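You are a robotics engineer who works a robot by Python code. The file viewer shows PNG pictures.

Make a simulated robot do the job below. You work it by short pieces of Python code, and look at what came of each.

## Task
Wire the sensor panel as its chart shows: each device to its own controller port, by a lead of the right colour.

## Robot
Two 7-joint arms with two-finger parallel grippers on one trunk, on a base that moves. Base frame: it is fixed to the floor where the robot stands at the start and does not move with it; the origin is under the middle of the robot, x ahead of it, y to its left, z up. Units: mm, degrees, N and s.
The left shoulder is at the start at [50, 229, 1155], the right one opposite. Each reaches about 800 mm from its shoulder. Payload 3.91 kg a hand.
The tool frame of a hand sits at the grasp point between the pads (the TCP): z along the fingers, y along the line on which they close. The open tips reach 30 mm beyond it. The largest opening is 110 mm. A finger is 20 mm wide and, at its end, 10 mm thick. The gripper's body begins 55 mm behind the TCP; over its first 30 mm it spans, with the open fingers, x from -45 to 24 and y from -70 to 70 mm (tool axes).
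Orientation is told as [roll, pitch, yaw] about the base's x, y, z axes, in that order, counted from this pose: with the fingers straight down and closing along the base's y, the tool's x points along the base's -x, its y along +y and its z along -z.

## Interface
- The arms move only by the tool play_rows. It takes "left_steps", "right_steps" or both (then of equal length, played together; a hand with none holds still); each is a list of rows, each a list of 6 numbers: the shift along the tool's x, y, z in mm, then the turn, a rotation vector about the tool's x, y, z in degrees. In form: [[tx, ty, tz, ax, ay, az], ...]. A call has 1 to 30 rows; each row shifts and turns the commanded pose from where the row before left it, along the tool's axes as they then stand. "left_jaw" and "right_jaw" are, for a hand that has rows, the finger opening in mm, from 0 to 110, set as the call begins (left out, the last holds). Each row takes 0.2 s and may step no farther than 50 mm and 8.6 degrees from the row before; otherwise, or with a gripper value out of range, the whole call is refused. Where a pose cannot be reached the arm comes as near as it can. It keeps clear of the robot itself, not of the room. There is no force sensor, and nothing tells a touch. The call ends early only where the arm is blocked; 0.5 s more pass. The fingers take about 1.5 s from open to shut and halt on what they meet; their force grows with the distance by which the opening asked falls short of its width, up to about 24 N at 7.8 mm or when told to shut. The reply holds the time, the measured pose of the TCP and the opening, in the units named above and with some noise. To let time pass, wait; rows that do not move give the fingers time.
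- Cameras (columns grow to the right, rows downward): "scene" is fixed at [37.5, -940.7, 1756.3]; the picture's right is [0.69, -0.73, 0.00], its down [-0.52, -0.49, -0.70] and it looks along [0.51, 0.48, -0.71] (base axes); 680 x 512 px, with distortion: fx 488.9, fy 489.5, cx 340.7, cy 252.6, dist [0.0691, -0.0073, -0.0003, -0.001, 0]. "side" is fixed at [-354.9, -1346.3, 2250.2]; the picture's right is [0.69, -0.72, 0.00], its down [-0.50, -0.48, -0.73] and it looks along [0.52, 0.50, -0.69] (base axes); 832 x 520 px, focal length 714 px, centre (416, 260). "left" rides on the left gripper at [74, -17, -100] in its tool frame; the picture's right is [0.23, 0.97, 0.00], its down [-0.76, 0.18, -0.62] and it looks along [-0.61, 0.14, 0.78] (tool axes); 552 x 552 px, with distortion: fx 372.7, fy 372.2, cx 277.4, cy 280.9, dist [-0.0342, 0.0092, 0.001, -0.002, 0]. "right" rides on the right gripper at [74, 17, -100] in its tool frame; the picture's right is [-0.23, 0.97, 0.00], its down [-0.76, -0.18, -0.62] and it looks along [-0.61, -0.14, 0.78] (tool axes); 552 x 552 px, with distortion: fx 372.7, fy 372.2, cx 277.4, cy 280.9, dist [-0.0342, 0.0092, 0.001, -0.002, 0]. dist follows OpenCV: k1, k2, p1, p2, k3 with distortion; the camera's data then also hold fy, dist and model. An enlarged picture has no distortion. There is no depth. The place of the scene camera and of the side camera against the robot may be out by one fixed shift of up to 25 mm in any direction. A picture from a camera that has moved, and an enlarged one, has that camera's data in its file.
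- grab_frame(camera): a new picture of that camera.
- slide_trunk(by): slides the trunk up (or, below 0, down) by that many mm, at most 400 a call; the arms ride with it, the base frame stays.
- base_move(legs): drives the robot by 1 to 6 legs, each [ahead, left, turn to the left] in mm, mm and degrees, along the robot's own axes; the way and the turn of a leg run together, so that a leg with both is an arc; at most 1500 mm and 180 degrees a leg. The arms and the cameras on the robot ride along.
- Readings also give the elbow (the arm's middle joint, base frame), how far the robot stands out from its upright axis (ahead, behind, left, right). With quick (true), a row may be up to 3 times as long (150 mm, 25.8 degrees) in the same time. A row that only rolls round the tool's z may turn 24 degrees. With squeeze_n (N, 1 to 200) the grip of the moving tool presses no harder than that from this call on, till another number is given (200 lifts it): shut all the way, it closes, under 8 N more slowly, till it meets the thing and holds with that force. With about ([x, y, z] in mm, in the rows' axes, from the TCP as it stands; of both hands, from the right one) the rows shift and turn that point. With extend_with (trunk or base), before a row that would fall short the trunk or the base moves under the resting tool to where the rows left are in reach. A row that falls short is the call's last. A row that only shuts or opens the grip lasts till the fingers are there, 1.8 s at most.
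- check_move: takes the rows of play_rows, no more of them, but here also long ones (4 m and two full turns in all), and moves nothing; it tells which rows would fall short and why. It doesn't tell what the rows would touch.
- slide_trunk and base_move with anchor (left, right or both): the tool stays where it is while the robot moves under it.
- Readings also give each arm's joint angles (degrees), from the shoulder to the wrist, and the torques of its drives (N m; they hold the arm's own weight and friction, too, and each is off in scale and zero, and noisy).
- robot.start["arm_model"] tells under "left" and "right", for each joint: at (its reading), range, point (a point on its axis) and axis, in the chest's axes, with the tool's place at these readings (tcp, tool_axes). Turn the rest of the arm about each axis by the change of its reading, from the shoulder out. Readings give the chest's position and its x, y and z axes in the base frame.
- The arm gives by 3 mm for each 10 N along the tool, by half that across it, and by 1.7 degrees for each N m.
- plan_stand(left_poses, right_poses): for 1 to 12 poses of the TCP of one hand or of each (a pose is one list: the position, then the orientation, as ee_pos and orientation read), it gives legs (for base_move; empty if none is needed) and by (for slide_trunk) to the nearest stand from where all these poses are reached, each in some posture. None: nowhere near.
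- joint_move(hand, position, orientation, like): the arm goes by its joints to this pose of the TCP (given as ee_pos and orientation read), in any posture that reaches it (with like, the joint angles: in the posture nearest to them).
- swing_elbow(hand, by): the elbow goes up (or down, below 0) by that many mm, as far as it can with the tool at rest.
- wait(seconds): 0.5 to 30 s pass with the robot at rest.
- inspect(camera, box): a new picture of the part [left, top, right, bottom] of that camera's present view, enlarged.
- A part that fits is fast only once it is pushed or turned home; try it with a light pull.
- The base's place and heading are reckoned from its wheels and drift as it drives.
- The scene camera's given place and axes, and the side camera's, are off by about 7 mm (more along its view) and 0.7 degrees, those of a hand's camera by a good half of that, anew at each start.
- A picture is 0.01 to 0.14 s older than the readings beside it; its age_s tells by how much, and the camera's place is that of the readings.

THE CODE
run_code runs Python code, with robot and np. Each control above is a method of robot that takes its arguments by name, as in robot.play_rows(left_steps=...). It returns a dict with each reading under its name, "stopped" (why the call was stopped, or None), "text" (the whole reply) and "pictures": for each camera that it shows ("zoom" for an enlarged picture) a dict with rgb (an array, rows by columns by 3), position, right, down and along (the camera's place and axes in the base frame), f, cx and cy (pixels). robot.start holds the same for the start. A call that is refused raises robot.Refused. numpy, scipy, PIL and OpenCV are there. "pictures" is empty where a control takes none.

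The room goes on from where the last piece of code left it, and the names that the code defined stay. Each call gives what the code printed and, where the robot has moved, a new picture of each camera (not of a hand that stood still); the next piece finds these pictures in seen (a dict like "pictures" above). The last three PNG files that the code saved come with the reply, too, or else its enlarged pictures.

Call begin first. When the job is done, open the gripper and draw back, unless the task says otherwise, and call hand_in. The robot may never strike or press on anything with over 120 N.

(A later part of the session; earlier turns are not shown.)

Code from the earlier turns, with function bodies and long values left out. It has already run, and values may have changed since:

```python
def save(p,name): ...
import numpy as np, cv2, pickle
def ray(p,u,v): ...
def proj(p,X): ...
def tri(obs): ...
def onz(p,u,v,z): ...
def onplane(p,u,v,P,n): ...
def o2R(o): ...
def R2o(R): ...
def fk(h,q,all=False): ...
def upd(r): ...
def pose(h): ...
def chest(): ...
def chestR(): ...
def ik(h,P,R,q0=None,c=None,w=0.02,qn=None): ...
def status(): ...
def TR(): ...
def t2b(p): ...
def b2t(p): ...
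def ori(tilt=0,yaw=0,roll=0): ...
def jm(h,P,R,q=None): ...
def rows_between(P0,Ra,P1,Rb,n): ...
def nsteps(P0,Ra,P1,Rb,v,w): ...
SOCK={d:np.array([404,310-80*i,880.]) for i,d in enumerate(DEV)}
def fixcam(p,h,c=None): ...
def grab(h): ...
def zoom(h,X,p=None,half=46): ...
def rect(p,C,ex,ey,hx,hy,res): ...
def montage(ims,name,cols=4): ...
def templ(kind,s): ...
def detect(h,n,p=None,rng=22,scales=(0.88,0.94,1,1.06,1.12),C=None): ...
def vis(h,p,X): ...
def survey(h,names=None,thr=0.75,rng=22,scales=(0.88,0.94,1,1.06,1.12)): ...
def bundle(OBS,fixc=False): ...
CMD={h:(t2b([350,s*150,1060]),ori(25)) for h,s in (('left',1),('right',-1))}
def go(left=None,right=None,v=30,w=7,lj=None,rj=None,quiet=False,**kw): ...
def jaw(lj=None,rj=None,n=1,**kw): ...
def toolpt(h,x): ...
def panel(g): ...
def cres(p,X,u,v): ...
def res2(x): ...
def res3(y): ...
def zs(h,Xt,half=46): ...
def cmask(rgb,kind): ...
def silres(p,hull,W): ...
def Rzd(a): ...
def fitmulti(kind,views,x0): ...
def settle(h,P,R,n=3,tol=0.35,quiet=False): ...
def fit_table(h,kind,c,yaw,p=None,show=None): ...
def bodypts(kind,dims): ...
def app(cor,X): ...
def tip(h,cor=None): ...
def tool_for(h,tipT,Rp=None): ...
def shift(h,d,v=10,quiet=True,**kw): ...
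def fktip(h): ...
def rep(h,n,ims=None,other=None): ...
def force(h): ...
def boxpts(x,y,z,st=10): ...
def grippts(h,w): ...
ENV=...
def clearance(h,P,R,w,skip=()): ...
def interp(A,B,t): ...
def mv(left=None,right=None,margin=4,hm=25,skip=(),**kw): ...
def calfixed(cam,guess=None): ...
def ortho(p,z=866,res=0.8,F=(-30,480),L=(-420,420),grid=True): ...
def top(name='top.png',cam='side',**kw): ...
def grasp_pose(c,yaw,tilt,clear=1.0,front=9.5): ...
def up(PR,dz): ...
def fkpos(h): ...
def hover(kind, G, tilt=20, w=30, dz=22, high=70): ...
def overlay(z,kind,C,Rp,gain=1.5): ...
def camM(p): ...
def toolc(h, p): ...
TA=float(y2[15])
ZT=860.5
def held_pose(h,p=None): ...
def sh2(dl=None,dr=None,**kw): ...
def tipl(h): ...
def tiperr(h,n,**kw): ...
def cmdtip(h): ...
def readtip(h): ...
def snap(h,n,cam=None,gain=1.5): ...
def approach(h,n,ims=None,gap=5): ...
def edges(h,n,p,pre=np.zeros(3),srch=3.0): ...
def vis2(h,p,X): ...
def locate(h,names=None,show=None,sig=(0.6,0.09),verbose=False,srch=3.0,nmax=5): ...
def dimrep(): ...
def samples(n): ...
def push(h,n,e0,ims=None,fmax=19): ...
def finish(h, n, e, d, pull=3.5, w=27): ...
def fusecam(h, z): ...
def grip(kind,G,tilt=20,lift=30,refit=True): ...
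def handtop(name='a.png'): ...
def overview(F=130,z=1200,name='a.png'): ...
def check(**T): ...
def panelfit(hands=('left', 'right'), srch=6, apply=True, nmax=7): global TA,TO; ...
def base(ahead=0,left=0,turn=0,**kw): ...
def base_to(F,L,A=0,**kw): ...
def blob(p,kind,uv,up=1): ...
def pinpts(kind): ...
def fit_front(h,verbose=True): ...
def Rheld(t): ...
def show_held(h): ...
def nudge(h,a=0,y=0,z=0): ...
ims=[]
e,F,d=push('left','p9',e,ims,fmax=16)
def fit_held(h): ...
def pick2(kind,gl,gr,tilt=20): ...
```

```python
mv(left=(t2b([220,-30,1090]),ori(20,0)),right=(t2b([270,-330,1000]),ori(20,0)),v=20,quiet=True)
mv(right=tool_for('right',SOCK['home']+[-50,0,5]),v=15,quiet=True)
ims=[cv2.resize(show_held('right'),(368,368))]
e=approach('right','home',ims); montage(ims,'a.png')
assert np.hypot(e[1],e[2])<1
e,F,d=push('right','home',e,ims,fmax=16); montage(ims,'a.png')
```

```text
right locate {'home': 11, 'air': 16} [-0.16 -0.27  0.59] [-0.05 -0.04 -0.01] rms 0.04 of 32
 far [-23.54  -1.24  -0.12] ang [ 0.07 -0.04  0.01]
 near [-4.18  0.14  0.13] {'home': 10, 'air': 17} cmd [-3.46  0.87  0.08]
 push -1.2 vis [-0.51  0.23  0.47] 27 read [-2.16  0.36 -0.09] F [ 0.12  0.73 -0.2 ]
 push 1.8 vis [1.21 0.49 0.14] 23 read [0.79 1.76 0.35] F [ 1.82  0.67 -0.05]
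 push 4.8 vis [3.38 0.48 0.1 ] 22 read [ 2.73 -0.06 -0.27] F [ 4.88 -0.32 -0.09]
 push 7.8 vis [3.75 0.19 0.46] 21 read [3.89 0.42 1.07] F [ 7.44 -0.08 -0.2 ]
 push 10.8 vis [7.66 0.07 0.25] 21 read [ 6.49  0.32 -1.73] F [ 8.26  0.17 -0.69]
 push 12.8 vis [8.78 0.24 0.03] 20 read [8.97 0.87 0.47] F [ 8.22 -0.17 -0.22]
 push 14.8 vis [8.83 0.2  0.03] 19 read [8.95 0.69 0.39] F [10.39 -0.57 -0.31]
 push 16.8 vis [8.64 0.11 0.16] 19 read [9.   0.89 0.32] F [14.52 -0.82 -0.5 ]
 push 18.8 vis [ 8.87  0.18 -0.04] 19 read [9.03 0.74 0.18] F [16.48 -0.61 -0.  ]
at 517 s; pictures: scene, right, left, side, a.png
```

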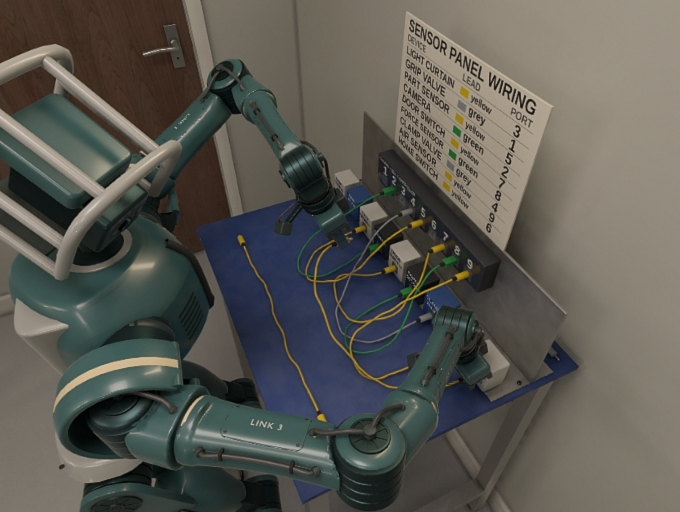

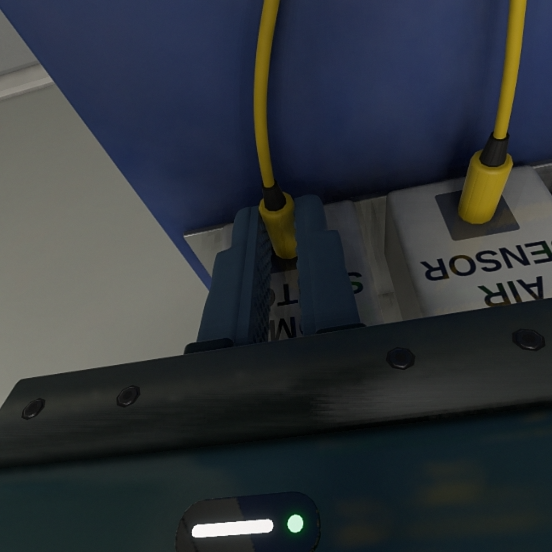

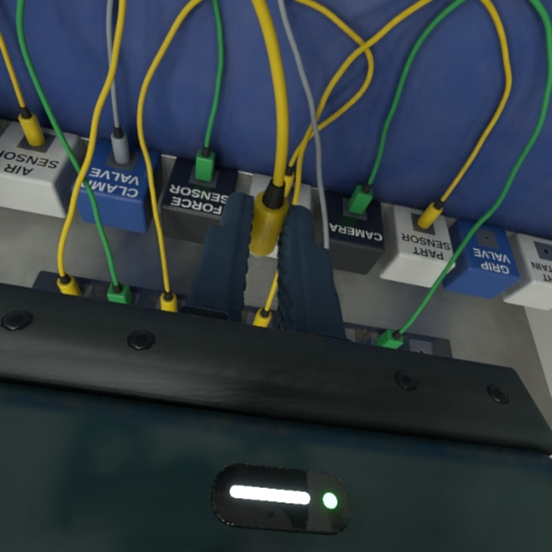

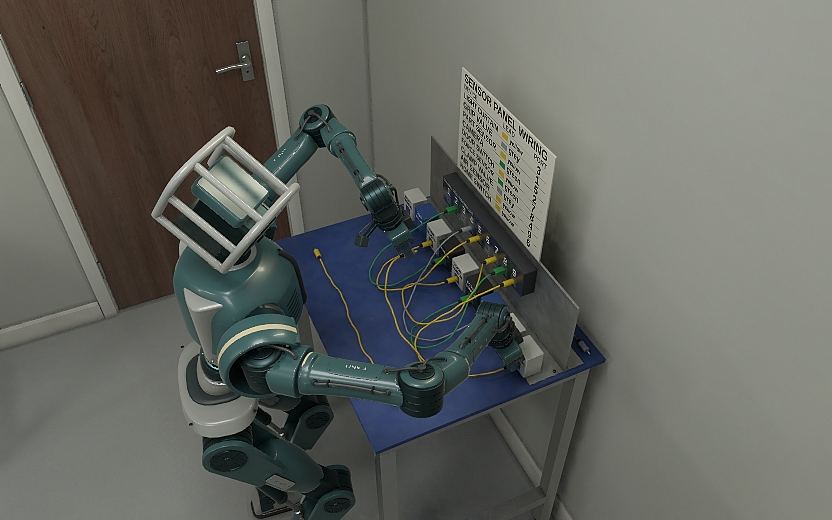

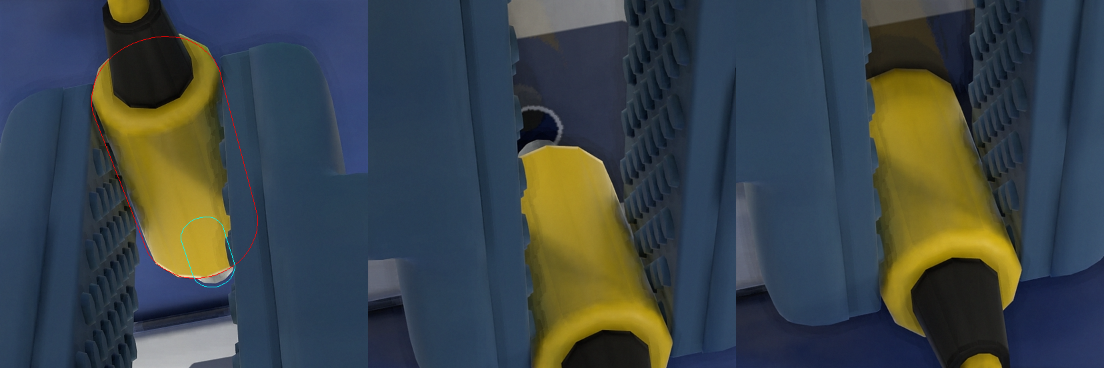

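```python
assert finish('right','home',e,d,pull=2.0,w=24)
sh2(dr=[-25,-40,45],v=12,quiet=True)
mv(right=(t2b([230,-400,1120]),ori(20,-10)),v=20,quiet=True)
mv(left=(t2b([290,-44,1110]),ori(20,0)),v=20,quiet=True)
mv(left=tool_for('left',SOCK['p6']-[50,0,-15]),v=15,quiet=True)
ims=[cv2.resize(show_held('left'),(368,368))]
e=approach('left','p6',ims); montage(ims,'a.png'); status()
```

```text
pull: depth [8.69 0.13 0.42] F [-3.01  1.9   0.4 ]
 press: depth [8.6  0.08 0.44] F [ 7.81 -0.03  0.25]
widths 12.9 24.2
left locate {'p6': 8, 'p7': 15, 'p5': 5, 'p8': 14, 'p4': 8} [-0.02  0.01 -0.57] [ 0.04  0.02 -0.06] rms 0.08 of 87
 far [-21.58   0.51  -0.19] ang [ 0.28 -0.    0.01]
 near [-4.89  0.51 -0.22] {'p6': 4, 'p5': 5, 'p7': 15, 'p4': 8, 'p8': 14} cmd [-5.42 -0.36  0.13]
left [ 701.3 -519.1 1038.9] [  0.2 -20.1 -21.7] w 12.9 q [ 104.8   16.  -102.5   69.3   88.7  -77.3   60.7] elb [ 568.7 -205.3 1223.2]
right [ 404.2 -785.4 1119. ] [  0.2 -19.8 -31.6] w 24.2 q [ 121.1   60.9 -101.4  106.6   94.2  -87.5   48. ] elb [  65.  -823.4 1235.1]
t 531.7 base [124.9, -299.0, -28.8] chest [123.9, -298.1, 1151.6] [635.0, 295.0, 365.0, 556.0] [-371.0, 132.0]
at 532 s; pictures: scene, right, left, side, a.png
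```

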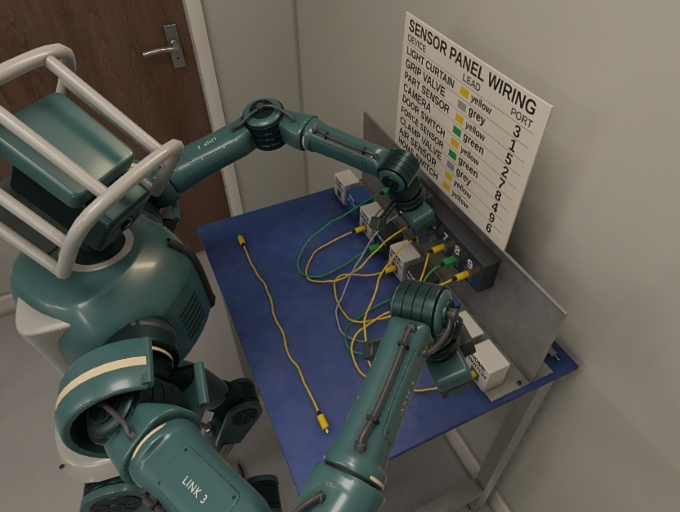

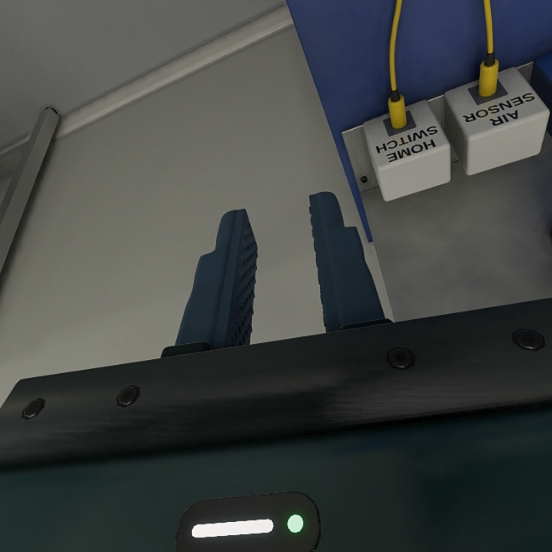

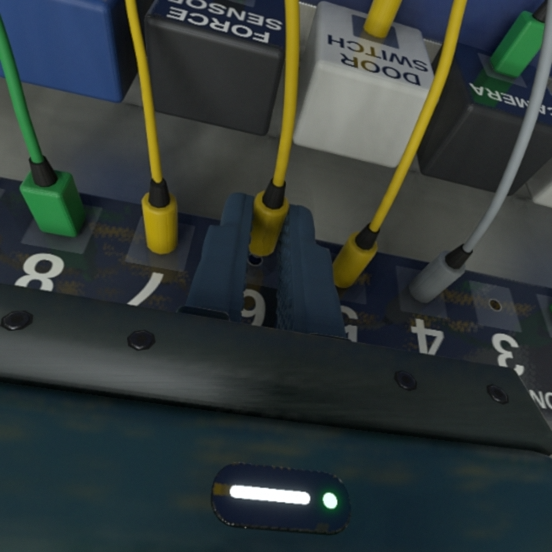

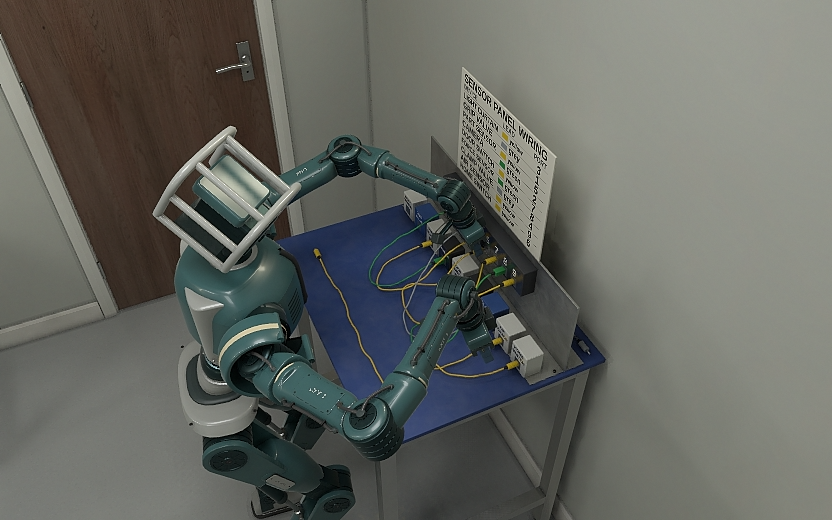

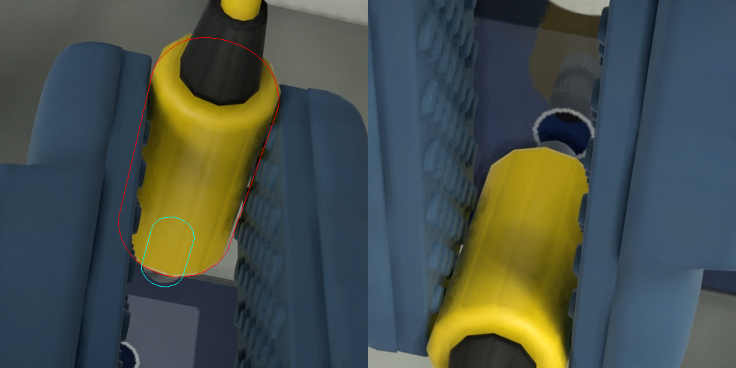

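```python
ims=[]; e,F,d=push('left','p6',e,ims,fmax=16); montage(ims,'b.png')
assert e[0]>7.6 and finish('left','p6',e,d,pull=2.0,w=23)
mv(left=(t2b([330,-30,1160]),ori(20,0)),v=20,quiet=True)
mv(left=(t2b([180,170,1180]),ori(20,0)),right=(t2b([180,-480,1200]),ori(15,-70)),lj=110,rj=110,v=25,quiet=True); upd(robot.wait(seconds=0.5))
RM=[fixcam(grab('right'),'right')]
mv(right=(t2b([330,-480,1200]),ori(25,-40)),v=25,quiet=True); upd(robot.wait(seconds=0.5))
RM.append(fixcam(grab('right'),'right')); montage([p['rgb'] for p in RM],'a.png',2); status()
```

```text
push -1.9 vis [-1.68 -0.15 -0.6 ] 51 read [-2.26 -0.23 -0.19] F [ 0.39 -0.58 -0.75]
 push 1.1 vis [ 0.18  0.39 -0.32] 44 read [-0.12  1.61 -1.11] F [0.95 0.71 0.82]
 push 4.1 vis [ 2.31  0.2  -0.49] 49 read [ 2.16  0.04 -0.23] F [4.01 0.06 1.43]
 push 7.1 vis [ 4.23  0.29 -0.52] 48 read [ 4.19  1.2  -0.45] F [ 8.22 -0.56 -0.14]
 push 10.1 vis [ 5.15  0.24 -0.48] 52 read [3.9  1.04 1.18] F [11.3  -0.98 -0.12]
 push 12.1 vis [ 8.35  0.19 -0.62] 49 read [7.26 0.94 0.4 ] F [ 9.97 -1.45 -0.07]
 push 14.1 vis [ 9.31  0.2  -0.68] 45 read [ 9.43  0.24 -0.82] F [11.83 -1.42  1.18]
 push 16.1 vis [ 9.29  0.15 -0.63] 43 read [ 9.46  0.13 -0.84] F [16.03 -2.59  1.27]
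 pull: depth [ 9.32  0.17 -0.54] F [-4.31  1.67  2.18]
 press: depth [ 9.25  0.21 -0.57] F [10.56 -1.59  0.38]
widths 22.5 24.2
left [ 568.2 -235.7 1179.8] [  0.3 -19.9 -21.8] w 109.8 q [ 131.9   65.3  -91.9  123.5  106.6 -102.2   65.7] elb [ 504.    67.2 1249.2]
right [ 467.5 -895.8 1199.7] [ -0.1 -25.2 -61.4] w 109.9 q [ 125.2   42.5 -107.7   69.    90.2  -91.6   55.2] elb [ 142.5 -791.9 1284.3]
t 549.1 base [124.9, -299.0, -28.8] chest [126.0, -297.0, 1150.1] [639.0, 295.0, 564.0, 491.0] [-371.0, 132.0]
at 549 s; pictures: scene, right, left, side, b.png, a.png
```

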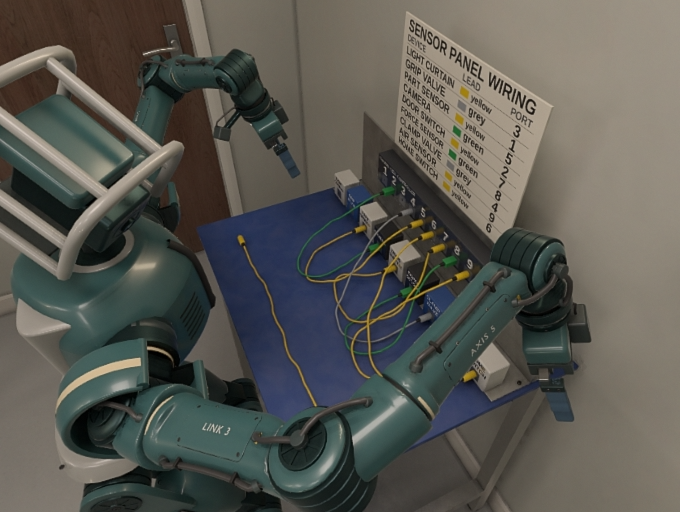

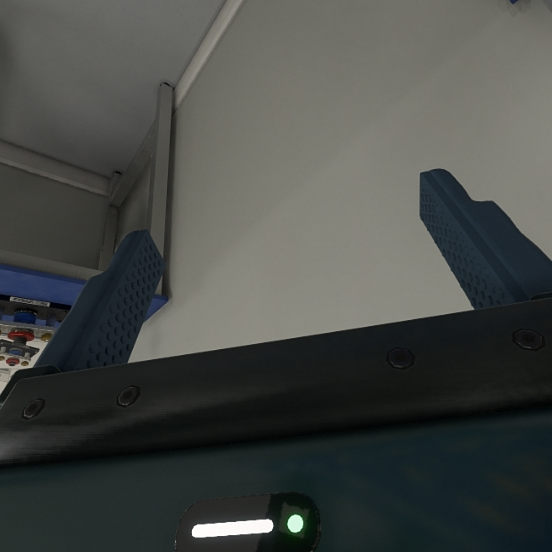

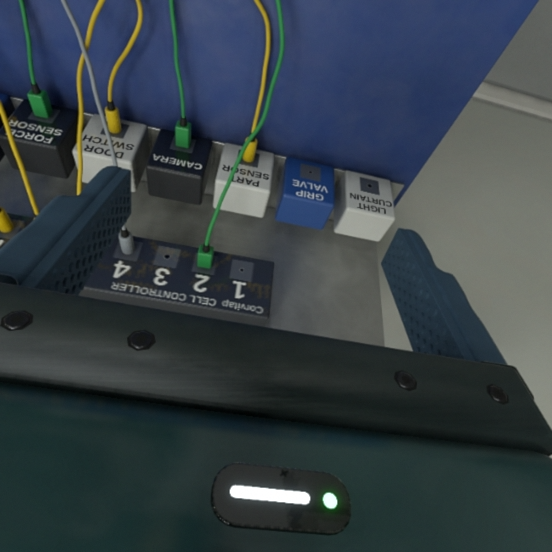

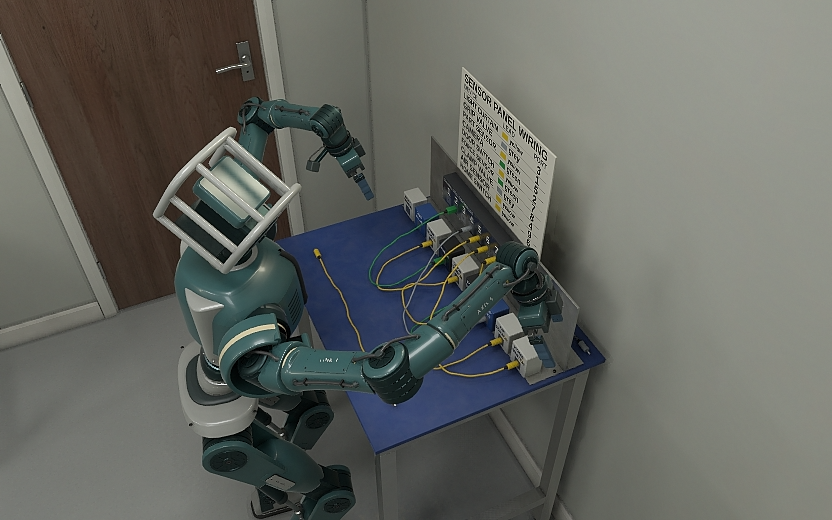

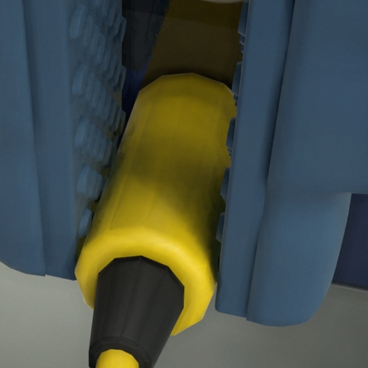

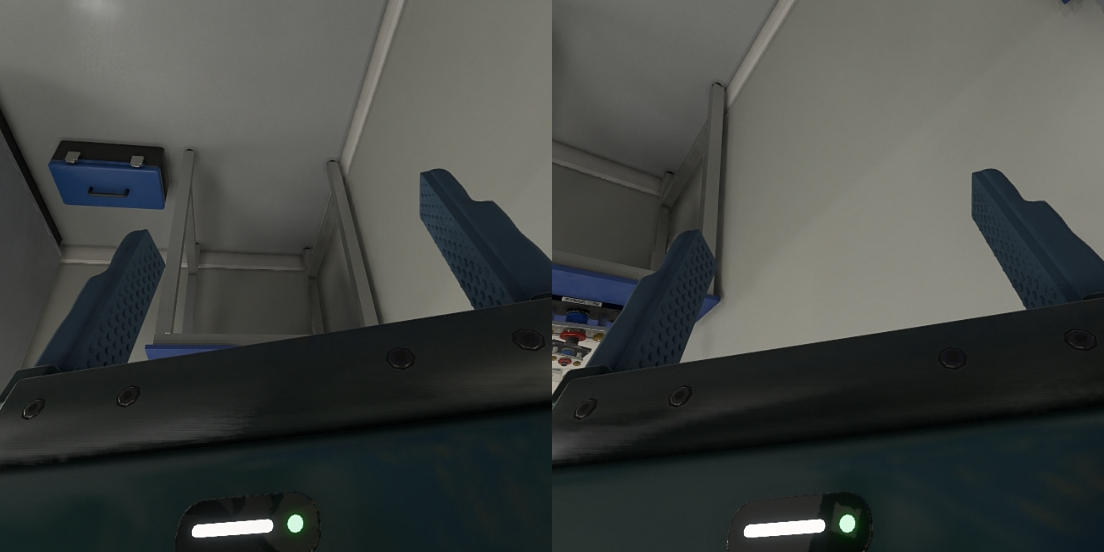

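```python
for nm,(i,u,v,z) in {'bench leg1':(0,189,151,0),'bench leg2':(0,334,161,0),'leg2 b':(1,165,84,0),'toolbox a':(0,61,141,0),'toolbox b':(0,163,148,0),'cabinet':(0,0,108,0),'cabinet far':(0,62,246,0),'far wall':(0,250,250,0),'skirt':(0,386,0,0),'skirt2':(0,340,160,0),'bench corner':(0,146,346,860),'bench corner2':(1,168,298,860)}.items():
    print(nm,b2t(onz(RM[i],u,v,z)))
mv(right=(t2b([200,-300,1200]),ori(20,0)),v=25,quiet=True); upd(robot.wait(seconds=0.5))
calfixed('scene'); calfixed('side')
zs1=fixcam(robot.inspect(camera='side',box=[535,295,625,385])['pictures']['zoom'],'side'); zs2=fixcam(robot.inspect(camera='scene',box=[500,300,600,400])['pictures']['zoom'],'scene')
A=[ortho(z,z=861,res=0.4,F=(420,680),L=(-440,-200),grid=True) for z in(zs1,zs2)]
montage(A,'a.png',2); save(zs1,'b.png')
```

```text
bench leg1 [   -1.88 -1265.42     0.  ]
bench leg2 [  577.77 -1257.81     0.  ]
leg2 b [  567.47 -1267.09     0.  ]
toolbox a [ -471.11 -1262.17     0.  ]
toolbox b [  -99.68 -1260.71     0.  ]
cabinet [ -635.6  -1147.14     0.  ]
cabinet far [ -650.26 -1860.86     0.  ]
far wall [  275.73 -1829.55     0.  ]
skirt [ 593.49 -694.26    0.  ]
skirt2 [  601.27 -1250.67     0.  ]
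bench corner [  -25.93 -1221.42   860.  ]
bench corner2 [  597.68 -1224.35   860.  ]
scene 3 [-16.07   3.35  -5.96   0.13  -0.16   0.25] 0.05218725568347544
side 3 [-14.78  -0.61  -2.14  -0.14   0.08   0.11] 0.0817028847977538
at 552 s; pictures: scene, right, side, a.png, b.png
```

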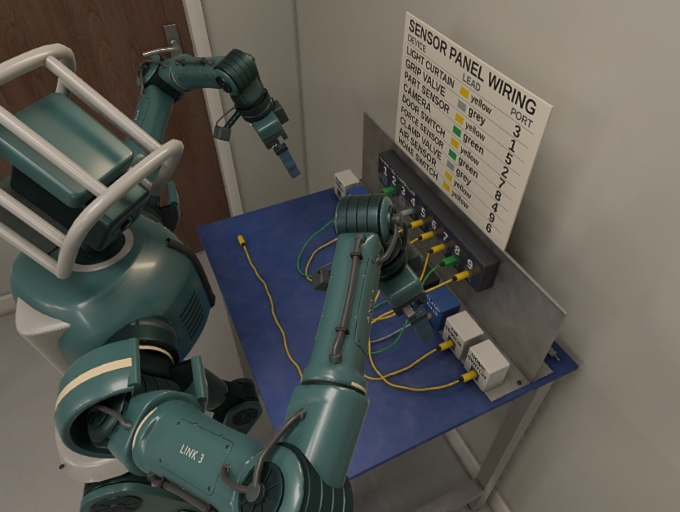

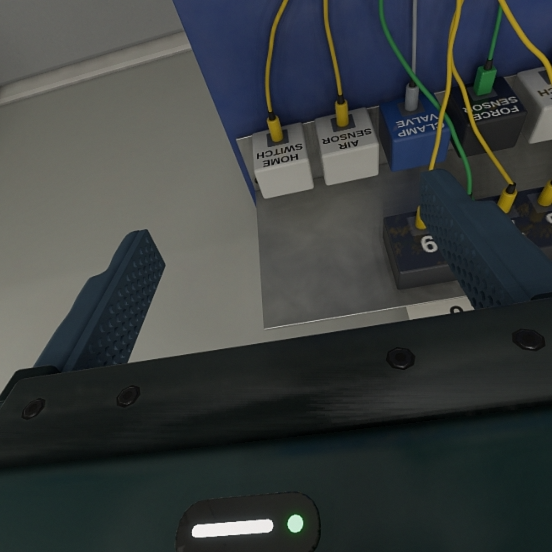

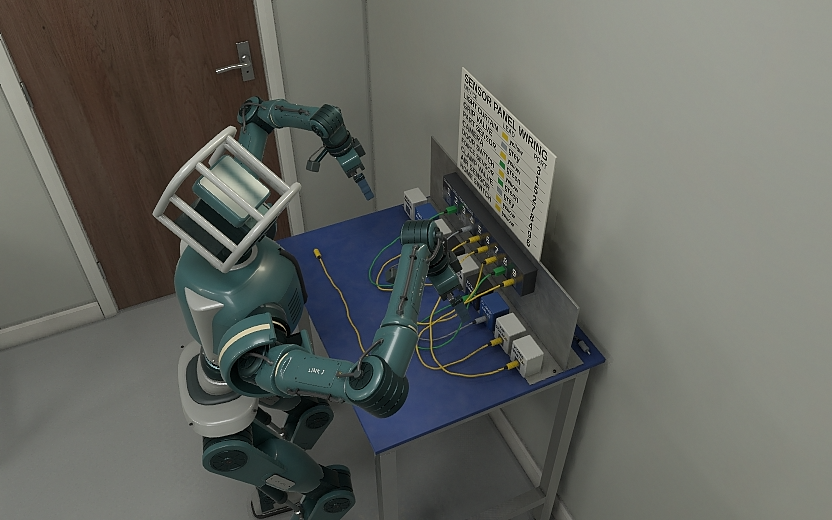

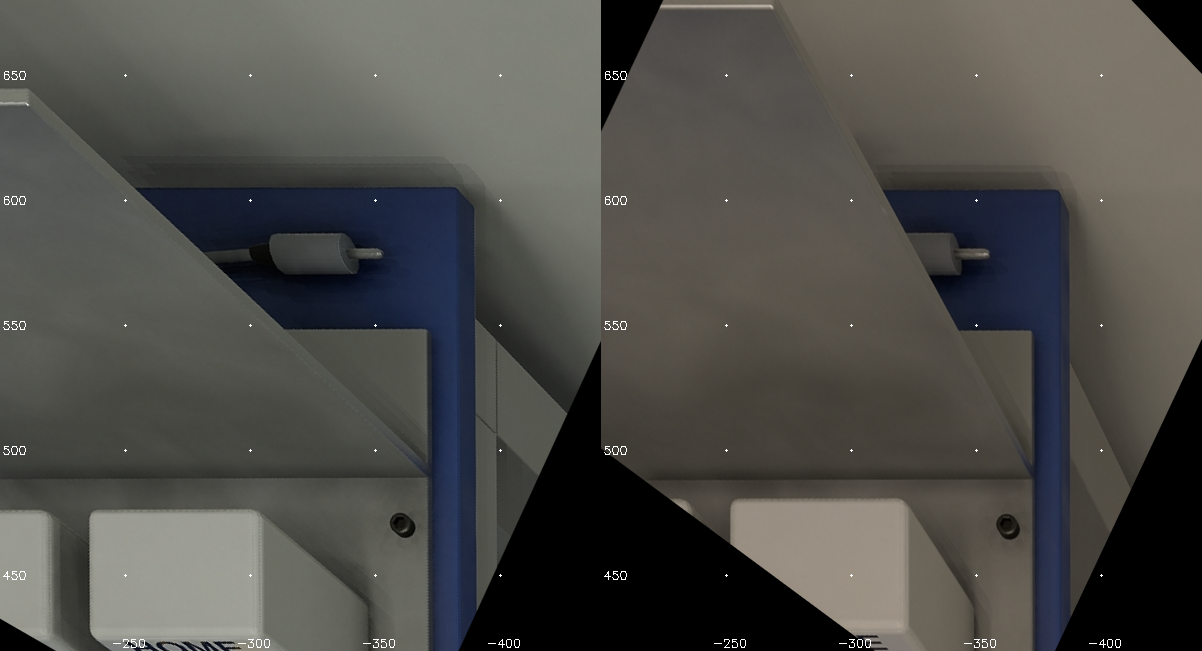

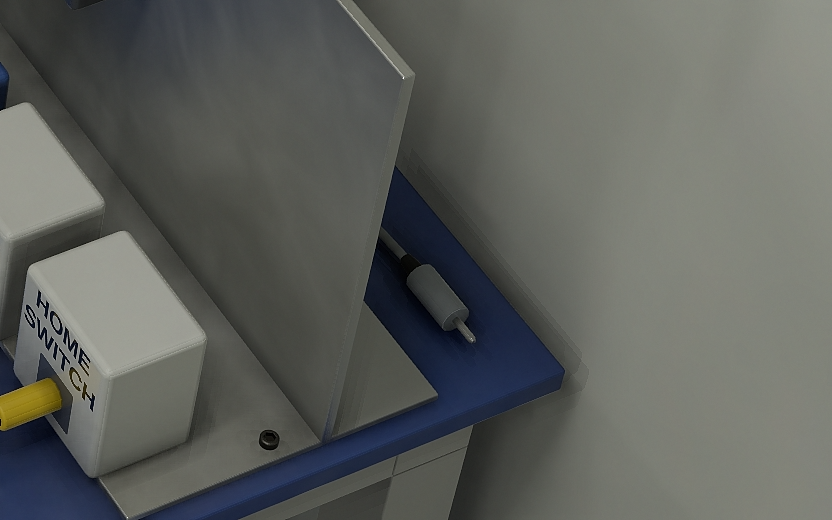

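```python
base_to(-345,-48,0)
p=grab('right'); P,R=toolc('right',p); pf=fixcam(p,'right')
for u,v in((20,380),(0,415)):
    print('rail corner',R.T@(onplane(pf,u,v,P+R@[0,0,-55],R[:,2])-P),R.T@(onplane(pf,u,v,P+R@[24,0,0],R[:,0])-P))
mv(left=(t2b([60,140,1130]),ori(0,0)),right=(t2b([60,-170,1250]),ori(45,90)),lj=20,rj=110,v=25); upd(robot.wait(seconds=0.5))
def toolview(cam,h,plane):
    p=fixcam(grab(cam),cam); P,R=pose(h)
    ex={'xz':R[:,0],'yz':R[:,1]}[plane]; im=np.clip(rect(p,P+R@[0,0,-90],ex,R[:,2],140,140,0.5)*1.7,0,255).astype(np.uint8)
    for a in range(-120,121,20):
        for b in range(-220,41,20): cv2.circle(im,(int((a+140)*2),int((b+230)*2)),1,(255,255,0) if a and b else (255,0,0),-1)
    return im
A=[toolview('right','left','xz')]
mv(left=(t2b([60,140,1130]),ori(0,-90)),v=25,quiet=True); upd(robot.wait(seconds=0.5))
A.append(toolview('right','left','yz')); montage(A,'a.png',2); status()
```

```text
base in table frame [-344.75  -56.73] 0.28
rail corner [ 22.   -55.52 -55.  ] [ 24.   -52.88 -56.84]
rail corner [ 10.44 -70.06 -55.  ] [ 24.   -52.25 -65.29]
left at [  59.27  139.7  1130.3 ] err [-0.73 -0.3   0.3 ] [-0.1  -0.1  -0.22] w 20.3
right at [  59.62 -171.15 1251.2 ] err [-0.38 -1.15  1.2 ] [ 0.2   0.07 -0.15] w 109.9
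left [ 446.7 -218.5 1130.2] [  -0.4   -0.2 -111.8] w 20.3 q [ 112.8   47.1  -86.8  106.5  111.4 -104.3  -28. ] elb [ 397.6   69.3 1238.3]
right [ 332.6 -509.4 1248.8] [  0.1 -45.2  68.1] w 109.9 q [112.3  51.  -75.3  99.7 134.9 -79.1 -29.7] elb [  57.2 -769.3 1237.5]
t 561.5 base [-1.5, -253.9, -21.4] chest [-2.3, -252.7, 1152.0] [475.0, 295.0, 504.0, 526.0] [-372.0, 131.0]
at 561 s; pictures: scene, right, left, side, a.png
```

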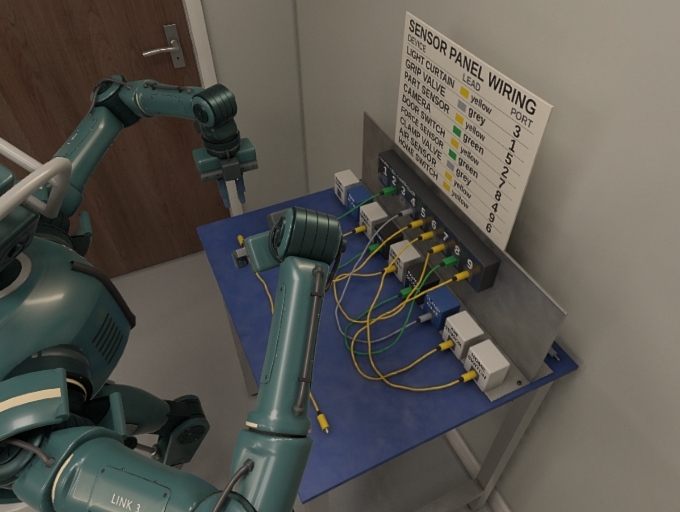

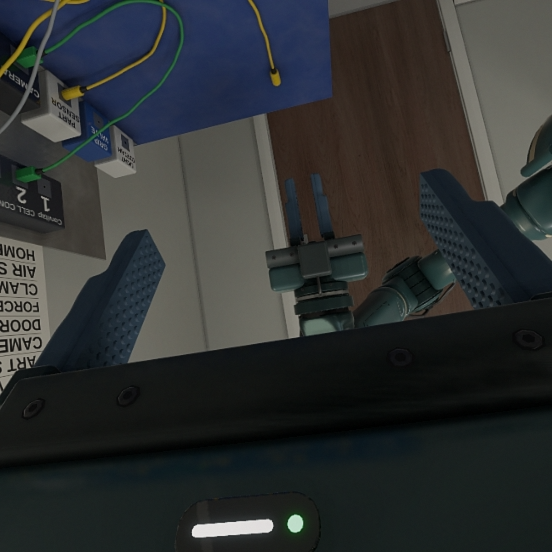

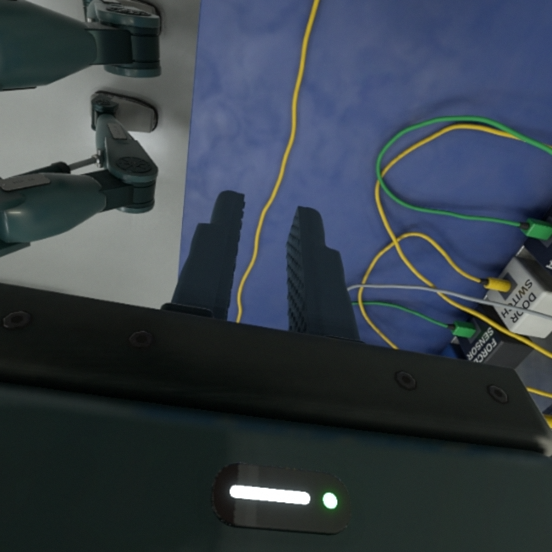

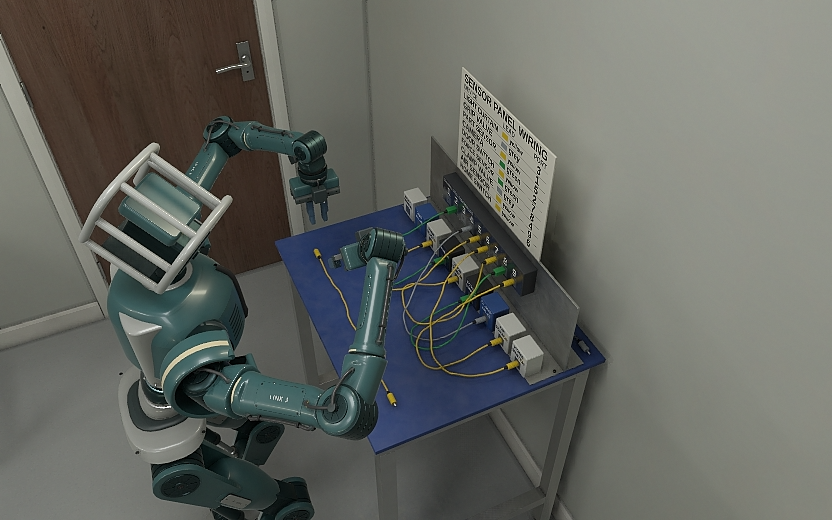

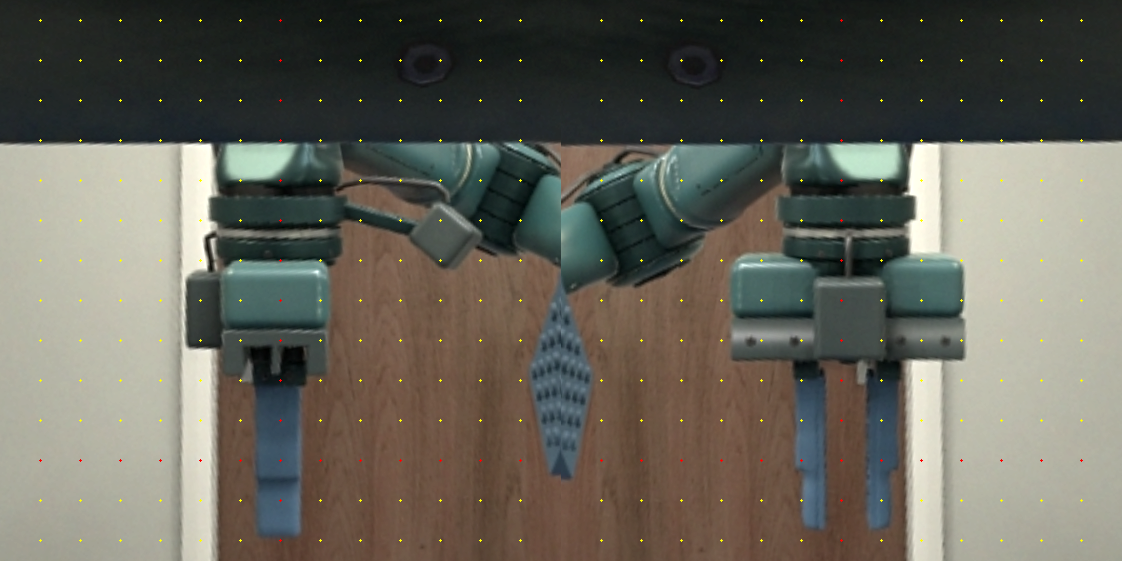

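```python
def grippts(h,w):
    s=-17 if h=='left' else 17; o={}; f=[]
    for sg in(-1,1):
        a=boxpts((-10,10),(w/2,w/2+10),(6,30),5); b=boxpts((-11,11),(w/2,w/2+15),(-55,6),8)
        f+=[a*[1,sg,1],b*[1,sg,1]]
    o['finger']=np.vstack(f); o['body']=np.vstack([boxpts((-25,25),(-56,56),(-106,-55),7),boxpts((-46,-25),(-18,18),(-98,-58),8)])
    o['wrist']=boxpts((-36,36),(-36,36),(-160,-106),12); o['wrist2']=boxpts((-45,45),(-45,45),(-235,-160),15)
    o['cam']=np.vstack([boxpts((62,102),(s-20,s+20),(-135,-92),12),boxpts((30,62),(s/2-12,s/2+12),(-140,-115),12)]); return o
ENV['table']=([-15,-382,780],[605,382,860.5]); ENV['plate']=([486,-372,860],[494,372,1100]); ENV['baseplate']=([385,-372,860],[548,372,863.5]); ENV['wall']=([608,-2000,0],[700,2000,2500]); ENV['ctrl']=([445,-212,985],[487,212,1066])
def side_grasp(c,psi,tilt,flip,clear=1.5,along=0):
    # fingers point to +L, turned psi toward the wall; pad's lowest tip corner 'clear' above the table
    R=ori(tilt,90-psi)
    if flip: R=R@np.diag([-1.,-1,1])
    d=TR()@Rzd(90-psi)[:,0]; low=max((np.array([s*10,0,30.]) for s in(-1,1)),key=lambda q:-(R@q)[2])
    return t2b([c[0],c[1],ZT+clear])+along*d-R@low,R
for flip in(0,1):
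  for tilt in(45,55,65,75):
    o=[]
    for psi in(10,15,20,25,30):
        P,R=side_grasp((572,-330),psi,tilt,flip,along=0); o.append((psi,clearance('left',P,R,26,skip=('table','baseplate')),))
    print(flip,tilt,o)
def stand(F,L,A,z=1155): return (t2b([F,L,z]),Rzd(TA+A))
for st in[(0,-740,0),(50,-740,0),(0,-780,10),(50,-760,15),(100,-760,20)]:
  for flip in(0,1):
    P,R=side_grasp((572,-330),20,60,flip); c=stand(*st)
    q,e=ik('left',P,R,c=c,qn=np.array([40,20,0,70,60 if flip else -60,-50,0.])); pts=fk('left',q,True)[2]
    print(st,flip,q,round(e,1),'elbow',b2t(c[0]+c[1]@pts[3]),'wrist',b2t(c[0]+c[1]@pts[5]))
```

```text
0 45 [(10, (-13.0, 'body', 'wall')), (15, (-8.9, 'body', 'wall')), (20, (-4.5, 'body', 'wall')), (25, (-1.6, 'body', 'plate')), (30, (-4.0, 'body', 'plate'))]
0 55 [(10, (-10.5, 'body', 'wall')), (15, (-5.3, 'body', 'wall')), (20, (0.3, 'body', 'wall')), (25, (-2.0, 'body', 'plate')), (30, (-3.9, 'body', 'plate'))]
0 65 [(10, (-8.3, 'body', 'wall')), (15, (-2.0, 'body', 'wall')), (20, (3.2, 'body', 'plate')), (25, (-2.1, 'body', 'plate')), (30, (-3.7, 'body', 'plate'))]
0 75 [(10, (-6.5, 'body', 'wall')), (15, (0.8, 'body', 'wall')), (20, (7.5, 'body', 'plate')), (25, (0.5, 'body', 'plate')), (30, (-1.8, 'body', 'plate'))]
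1 45 [(10, (-13.0, 'body', 'wall')), (15, (-8.9, 'body', 'wall')), (20, (-4.5, 'body', 'wall')), (25, (-1.6, 'body', 'plate')), (30, (-4.0, 'body', 'plate'))]
1 55 [(10, (-10.5, 'body', 'wall')), (15, (-5.3, 'body', 'wall')), (20, (0.3, 'body', 'wall')), (25, (-2.0, 'body', 'plate')), (30, (-3.9, 'body', 'plate'))]
1 65 [(10, (-8.3, 'body', 'wall')), (15, (-2.0, 'body', 'wall')), (20, (3.2, 'body', 'plate')), (25, (-2.1, 'body', 'plate')), (30, (-3.7, 'body', 'plate'))]
1 75 [(10, (-6.5, 'body', 'wall')), (15, (0.8, 'body', 'wall')), (20, (7.5, 'body', 'plate')), (25, (0.5, 'body', 'plate')), (30, (-1.8, 'body', 'plate'))]
(0, -740, 0) 0 [ 29.95   7.16  -7.49  80.8  -46.87 -88.81  66.34] 0.0 elbow [ 220.96 -474.96  898.11] wrist [ 508.55 -504.34  980.66]
(0, -740, 0) 1 [  33.72   19.95  -24.56   80.8   -30.46  -97.42 -102.94] 0.0 elbow [ 228.51 -413.06  920.35] wrist [ 508.55 -504.34  980.66]
(50, -740, 0) 0 [ 21.04   7.77  -6.31  94.33 -47.35 -92.01  62.91] 0.0 elbow [ 228.97 -471.27  875.16] wrist [ 508.55 -504.34  980.66]
(50, -740, 0) 1 [  24.16   20.77  -19.96   94.33  -33.74 -100.98 -106.58] 0.0 elbow [ 236.82 -407.48  895.99] wrist [ 508.55 -504.34  980.66]
(0, -780, 10) 0 [ 38.85   3.68 -14.95  67.22 -43.94 -82.7   68.89] 0.0 elbow [ 213.08 -494.95  925.91] wrist [ 508.55 -504.34  980.66]
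(0, -780, 10) 1 [ 38.16 -12.32  10.03  67.2  113.78  69.08  59.15] 0.0 elbow [ 220.39 -572.34  928.44] wrist [ 508.54 -504.34  980.66]
(50, -760, 15) 0 [ 33.38   1.57 -21.22  77.37 -44.   -87.79  67.65] 0.0 elbow [ 218.57 -476.5   906.31] wrist [ 508.55 -504.34  980.66]
(50, -760, 15) 1 [ 30.31 -15.2    0.57  77.35 116.02  73.49  57.19] 0.0 elbow [ 222.61 -560.63  906.79] wrist [ 508.54 -504.34  980.66]
(100, -760, 20) 0 [ 28.39   1.04 -25.12  85.94 -44.11 -89.84  65.31] 0.0 elbow [ 223.2  -474.53  890.78] wrist [ 508.55 -504.34  980.66]
(100, -760, 20) 1 [ 23.62 -16.12  -5.81  85.92 117.97  75.08  54.21] 0.0 elbow [ 227.86 -563.44  890.62] wrist [ 508.54 -504.34  980.66]
at 561 s; pictures: none, as the robot has not moved
```

```python
def jmv(h,P,R,q=None,qn=None):
    if q is None: q,e=ik(h,P,R,qn=qn); print('ik',q,round(e,2))
    r=jm(h,P,R,q); upd(robot.wait(seconds=0.5)); CMD[h]=(np.array(P,float),R); return r
mv(left=(t2b([40,170,1170]),ori(20,0)),right=(t2b([20,-250,1130]),ori(50,20)),lj=40,rj=40,v=25,quiet=True)
jmv('right',t2b([30,-240,1030]),ori(75,10),qn=np.array([0,12,0,115,0,-20,0.])); status()
```

```text
ik [-12.41 -21.     8.36 142.    27.75 -54.81 -39.26] 71.1
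Traceback (most recent call last):
  File "code79", line 6, in <module>
    jmv('right',t2b([30,-240,1030]),ori(75,10),qn=np.array([0,12,0,115,0,-20,0.])); status()
    ~~~^^^^^^^^^^^^^^^^^^^^^^^^^^^^^^^^^^^^^^^^^^^^^^^^^^^^^^^^^^^^^^^^^^^^^^^^^^^
  File "code79", line 4, in jmv
    r=jm(h,P,R,q); upd(robot.wait(seconds=0.5)); CMD[h]=(np.array(P,float),R); return r
  File "code6", line 10, in jm
    r=upd(robot.joint_move(hand=h,position=[float(x) for x in P],orientation=[float(x) for x in R2o(R)],like=[float(x) for x in q])); return r
          ~~~~~~~~~~~~~~~~^^^^^^^^^^^^^^^^^^^^^^^^^^^^^^^^^^^^^^^^^^^^^^^^^^^^^^^^^^^^^^^^^^^^^^^^^^^^^^^^^^^^^^^^^^^^^^^^^^^^^^^^^
Refused: it found no way there; nothing moved
at 565 s; pictures: scene, right, left, side
```

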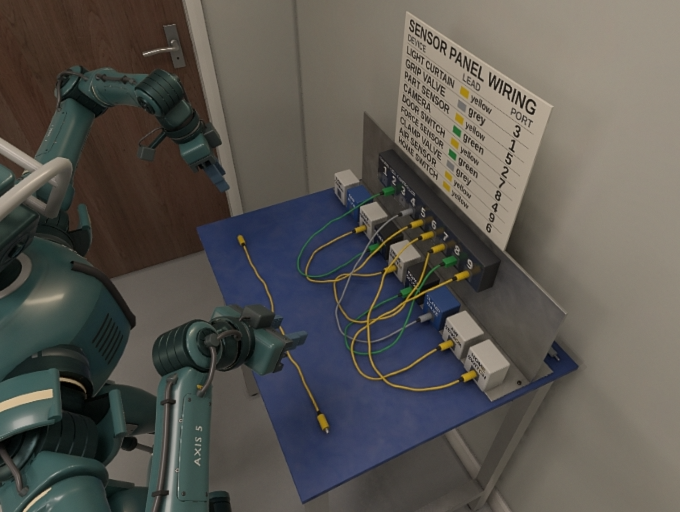

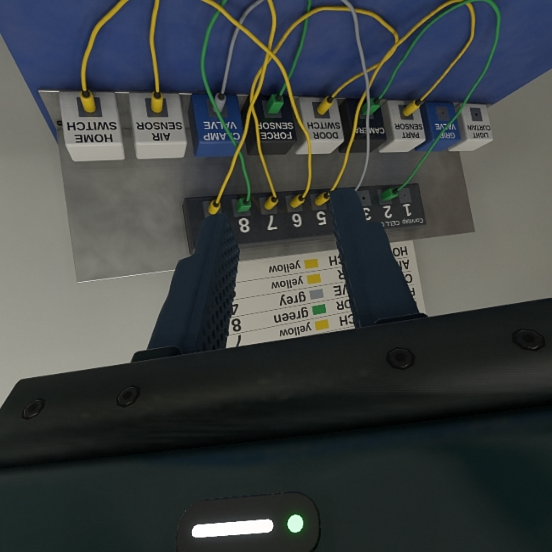

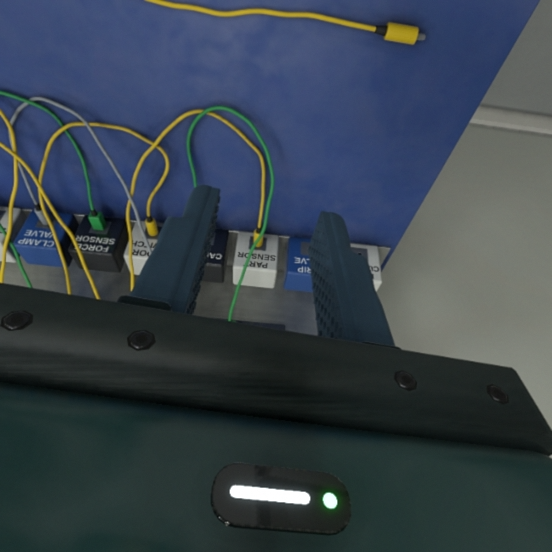

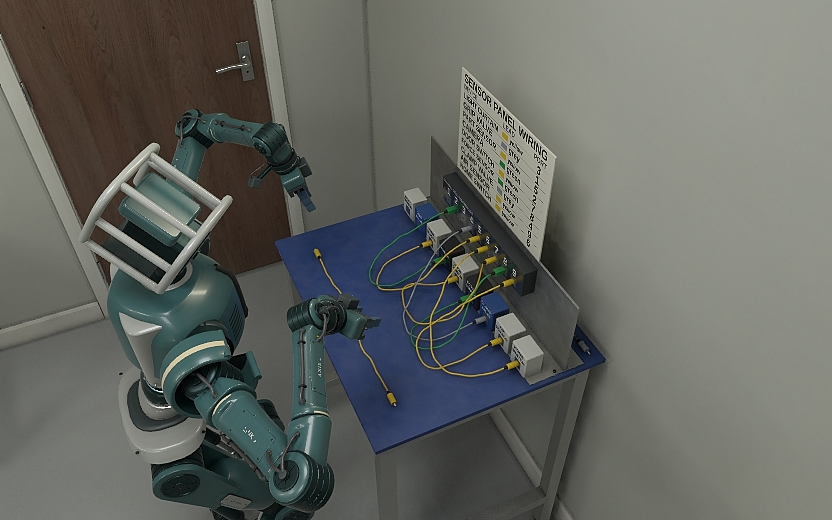

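```python
status()
def qpose(h,q):
    cp,cR=chest(); P,R,pts,_=fk(h,q,True); return cp+cR@P,cR@R,b2t(cp+pts[3]@cR.T)
for q in([15,10,0,110,0,-55,0],[20,12,-10,110,0,-70,0],[25,15,-15,115,10,-85,10]):
    P,R,el=qpose('right',q); print(q,b2t(P),R2o(R),el,clearance('right',P,R,40))
q=[25,15,-15,115,10,-85,10]; P,R,el=qpose('right',q); jmv('right',P,R,q); status()
```

```text
left [ 439.8 -186.1 1167.3] [  1.3 -18.9 -28.6] w 40.2 q [124.5  58.2 -88.9 120.2 105.  -97.1  56.3] elb [ 356.2  124.1 1253. ]
right [ 275.4 -562.  1145.4] [ -0.2 -49.1   6.7] w 40.5 q [117.3  75.7 -85.7 143.6  84.5 -66.5  47. ] elb [ -68.7 -789.5 1194.1]
t 564.6 base [-1.5, -253.9, -21.4] chest [-2.2, -252.7, 1151.7] [413.0, 295.0, 542.0, 583.0] [-372.0, 131.0]
[15, 10, 0, 110, 0, -55, 0] [ 239.89 -339.4   952.88] [-26.7  -68.07   1.08] [-195.76 -337.82  861.95] (22.2, 'cam', 'table')
[20, 12, -10, 110, 0, -70, 0] [ 233.97 -285.37  940.34] [-26.31 -55.36   6.34] [-171.57 -344.91  872.78] (33.5, 'cam', 'table')
[25, 15, -15, 115, 10, -85, 10] [ 205.54 -246.28  959.43] [ -7.77 -50.31  -6.52] [-149.32 -358.95  887.23] (69.7, 'finger', 'table')
left [ 439.9 -186.1 1167.2] [  1.3 -18.9 -28.5] w 40.2 q [124.5  58.2 -88.9 120.3 104.9 -97.   56.4] elb [ 356.2  124.1 1253. ]
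right [ 440.3 -632.9  959.6] [ -7.5 -50.2  -6.8] w 40.5 q [ 45.3  43.8 -48.7 115.   25.7 -74.3  43.7] elb [  51.  -739.9  992. ]
t 568.0 base [-1.5, -253.9, -21.4] chest [-2.3, -252.7, 1151.8] [584.0, 295.0, 542.0, 505.0] [-372.0, 131.0]
at 568 s; pictures: scene, right, side
```

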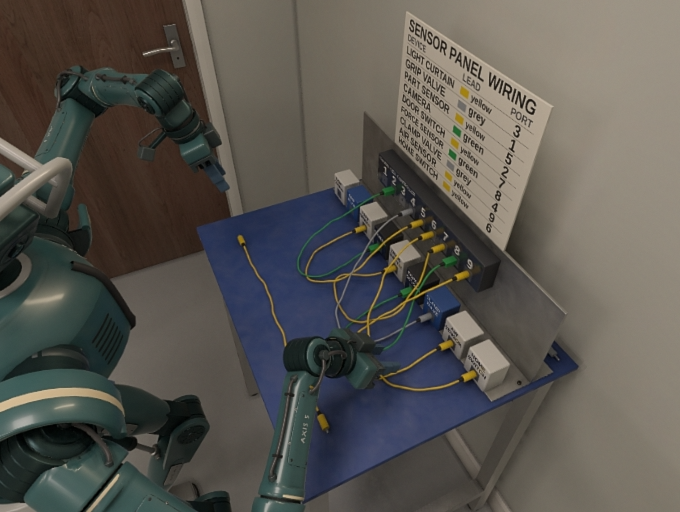

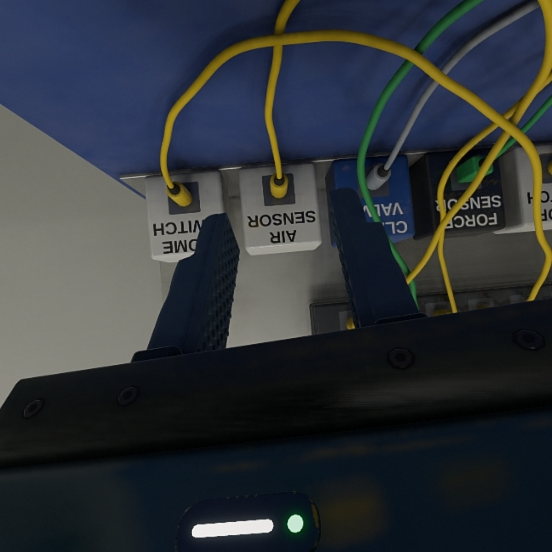

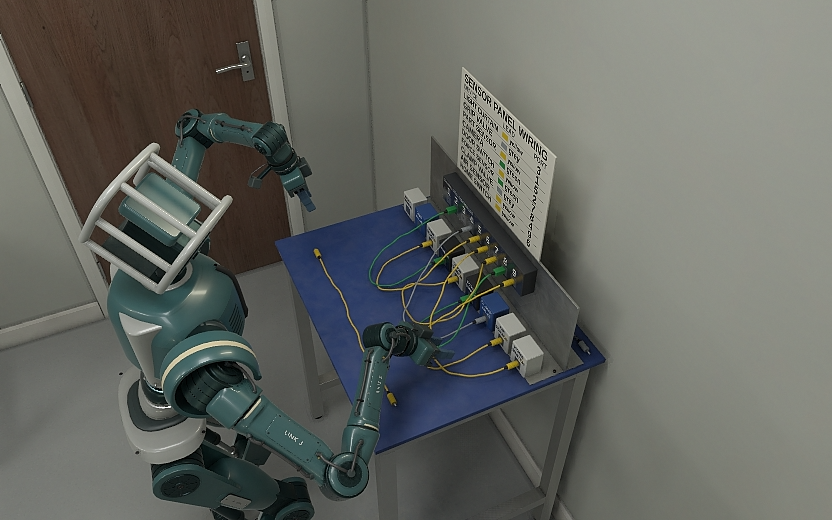

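```python
CMD['left']=pose('left')
mv(right=(t2b([150,-246,1060]),ori(45,20)),v=20,quiet=True)
mv(right=(t2b([70,-130,1040]),ori(25,30)),left=(t2b([70,190,1170]),ori(20,0)),v=20); status()
upd(robot.swing_elbow(hand='right',by=-200)); status()
```

```text
left at [  70.91  189.74 1171.  ] err [ 0.91 -0.26  1.  ] [-0.19  0.3  -0.09] w 40.2
right at [  71.07 -131.2  1039.7 ] err [ 1.07 -1.2  -0.3 ] [-0.08 -0.05  0.14] w 40.5
left [ 475.8 -178.4 1171. ] [ -0.2 -19.7 -21.7] w 40.2 q [123.3  58.3 -90.  114.4 101.6 -97.2  56.5] elb [ 362.6  127.3 1248. ]
right [ 357.4 -476.7 1039.7] [ -0.1 -25.    8.5] w 40.5 q [  72.6   33.   -58.2  123.8   68.5 -101.3   49.8] elb [ 144.2 -722.4 1078.4]
t 571.7 base [-1.5, -253.9, -21.4] chest [-0.8, -253.2, 1148.7] [449.0, 295.0, 543.0, 453.0] [-372.0, 131.0]
left [ 475.5 -178.4 1171.3] [ -0.2 -19.7 -21.7] w 40.2 q [123.1  58.5 -90.1 114.9 101.2 -96.8  56.7] elb [ 360.6  123.8 1251.4]
right [ 357.3 -476.7 1039.8] [  0.  -25.    8.4] w 40.5 q [  58.6   23.4  -43.   123.9   57.7 -115.1   42.3] elb [ 158.5 -677.4 1012.4]
t 572.6 base [-1.5, -253.9, -21.4] chest [-1.9, -252.7, 1152.4] [449.0, 295.0, 544.0, 409.0] [-372.0, 131.0]
at 573 s; pictures: scene, right, left, side
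```

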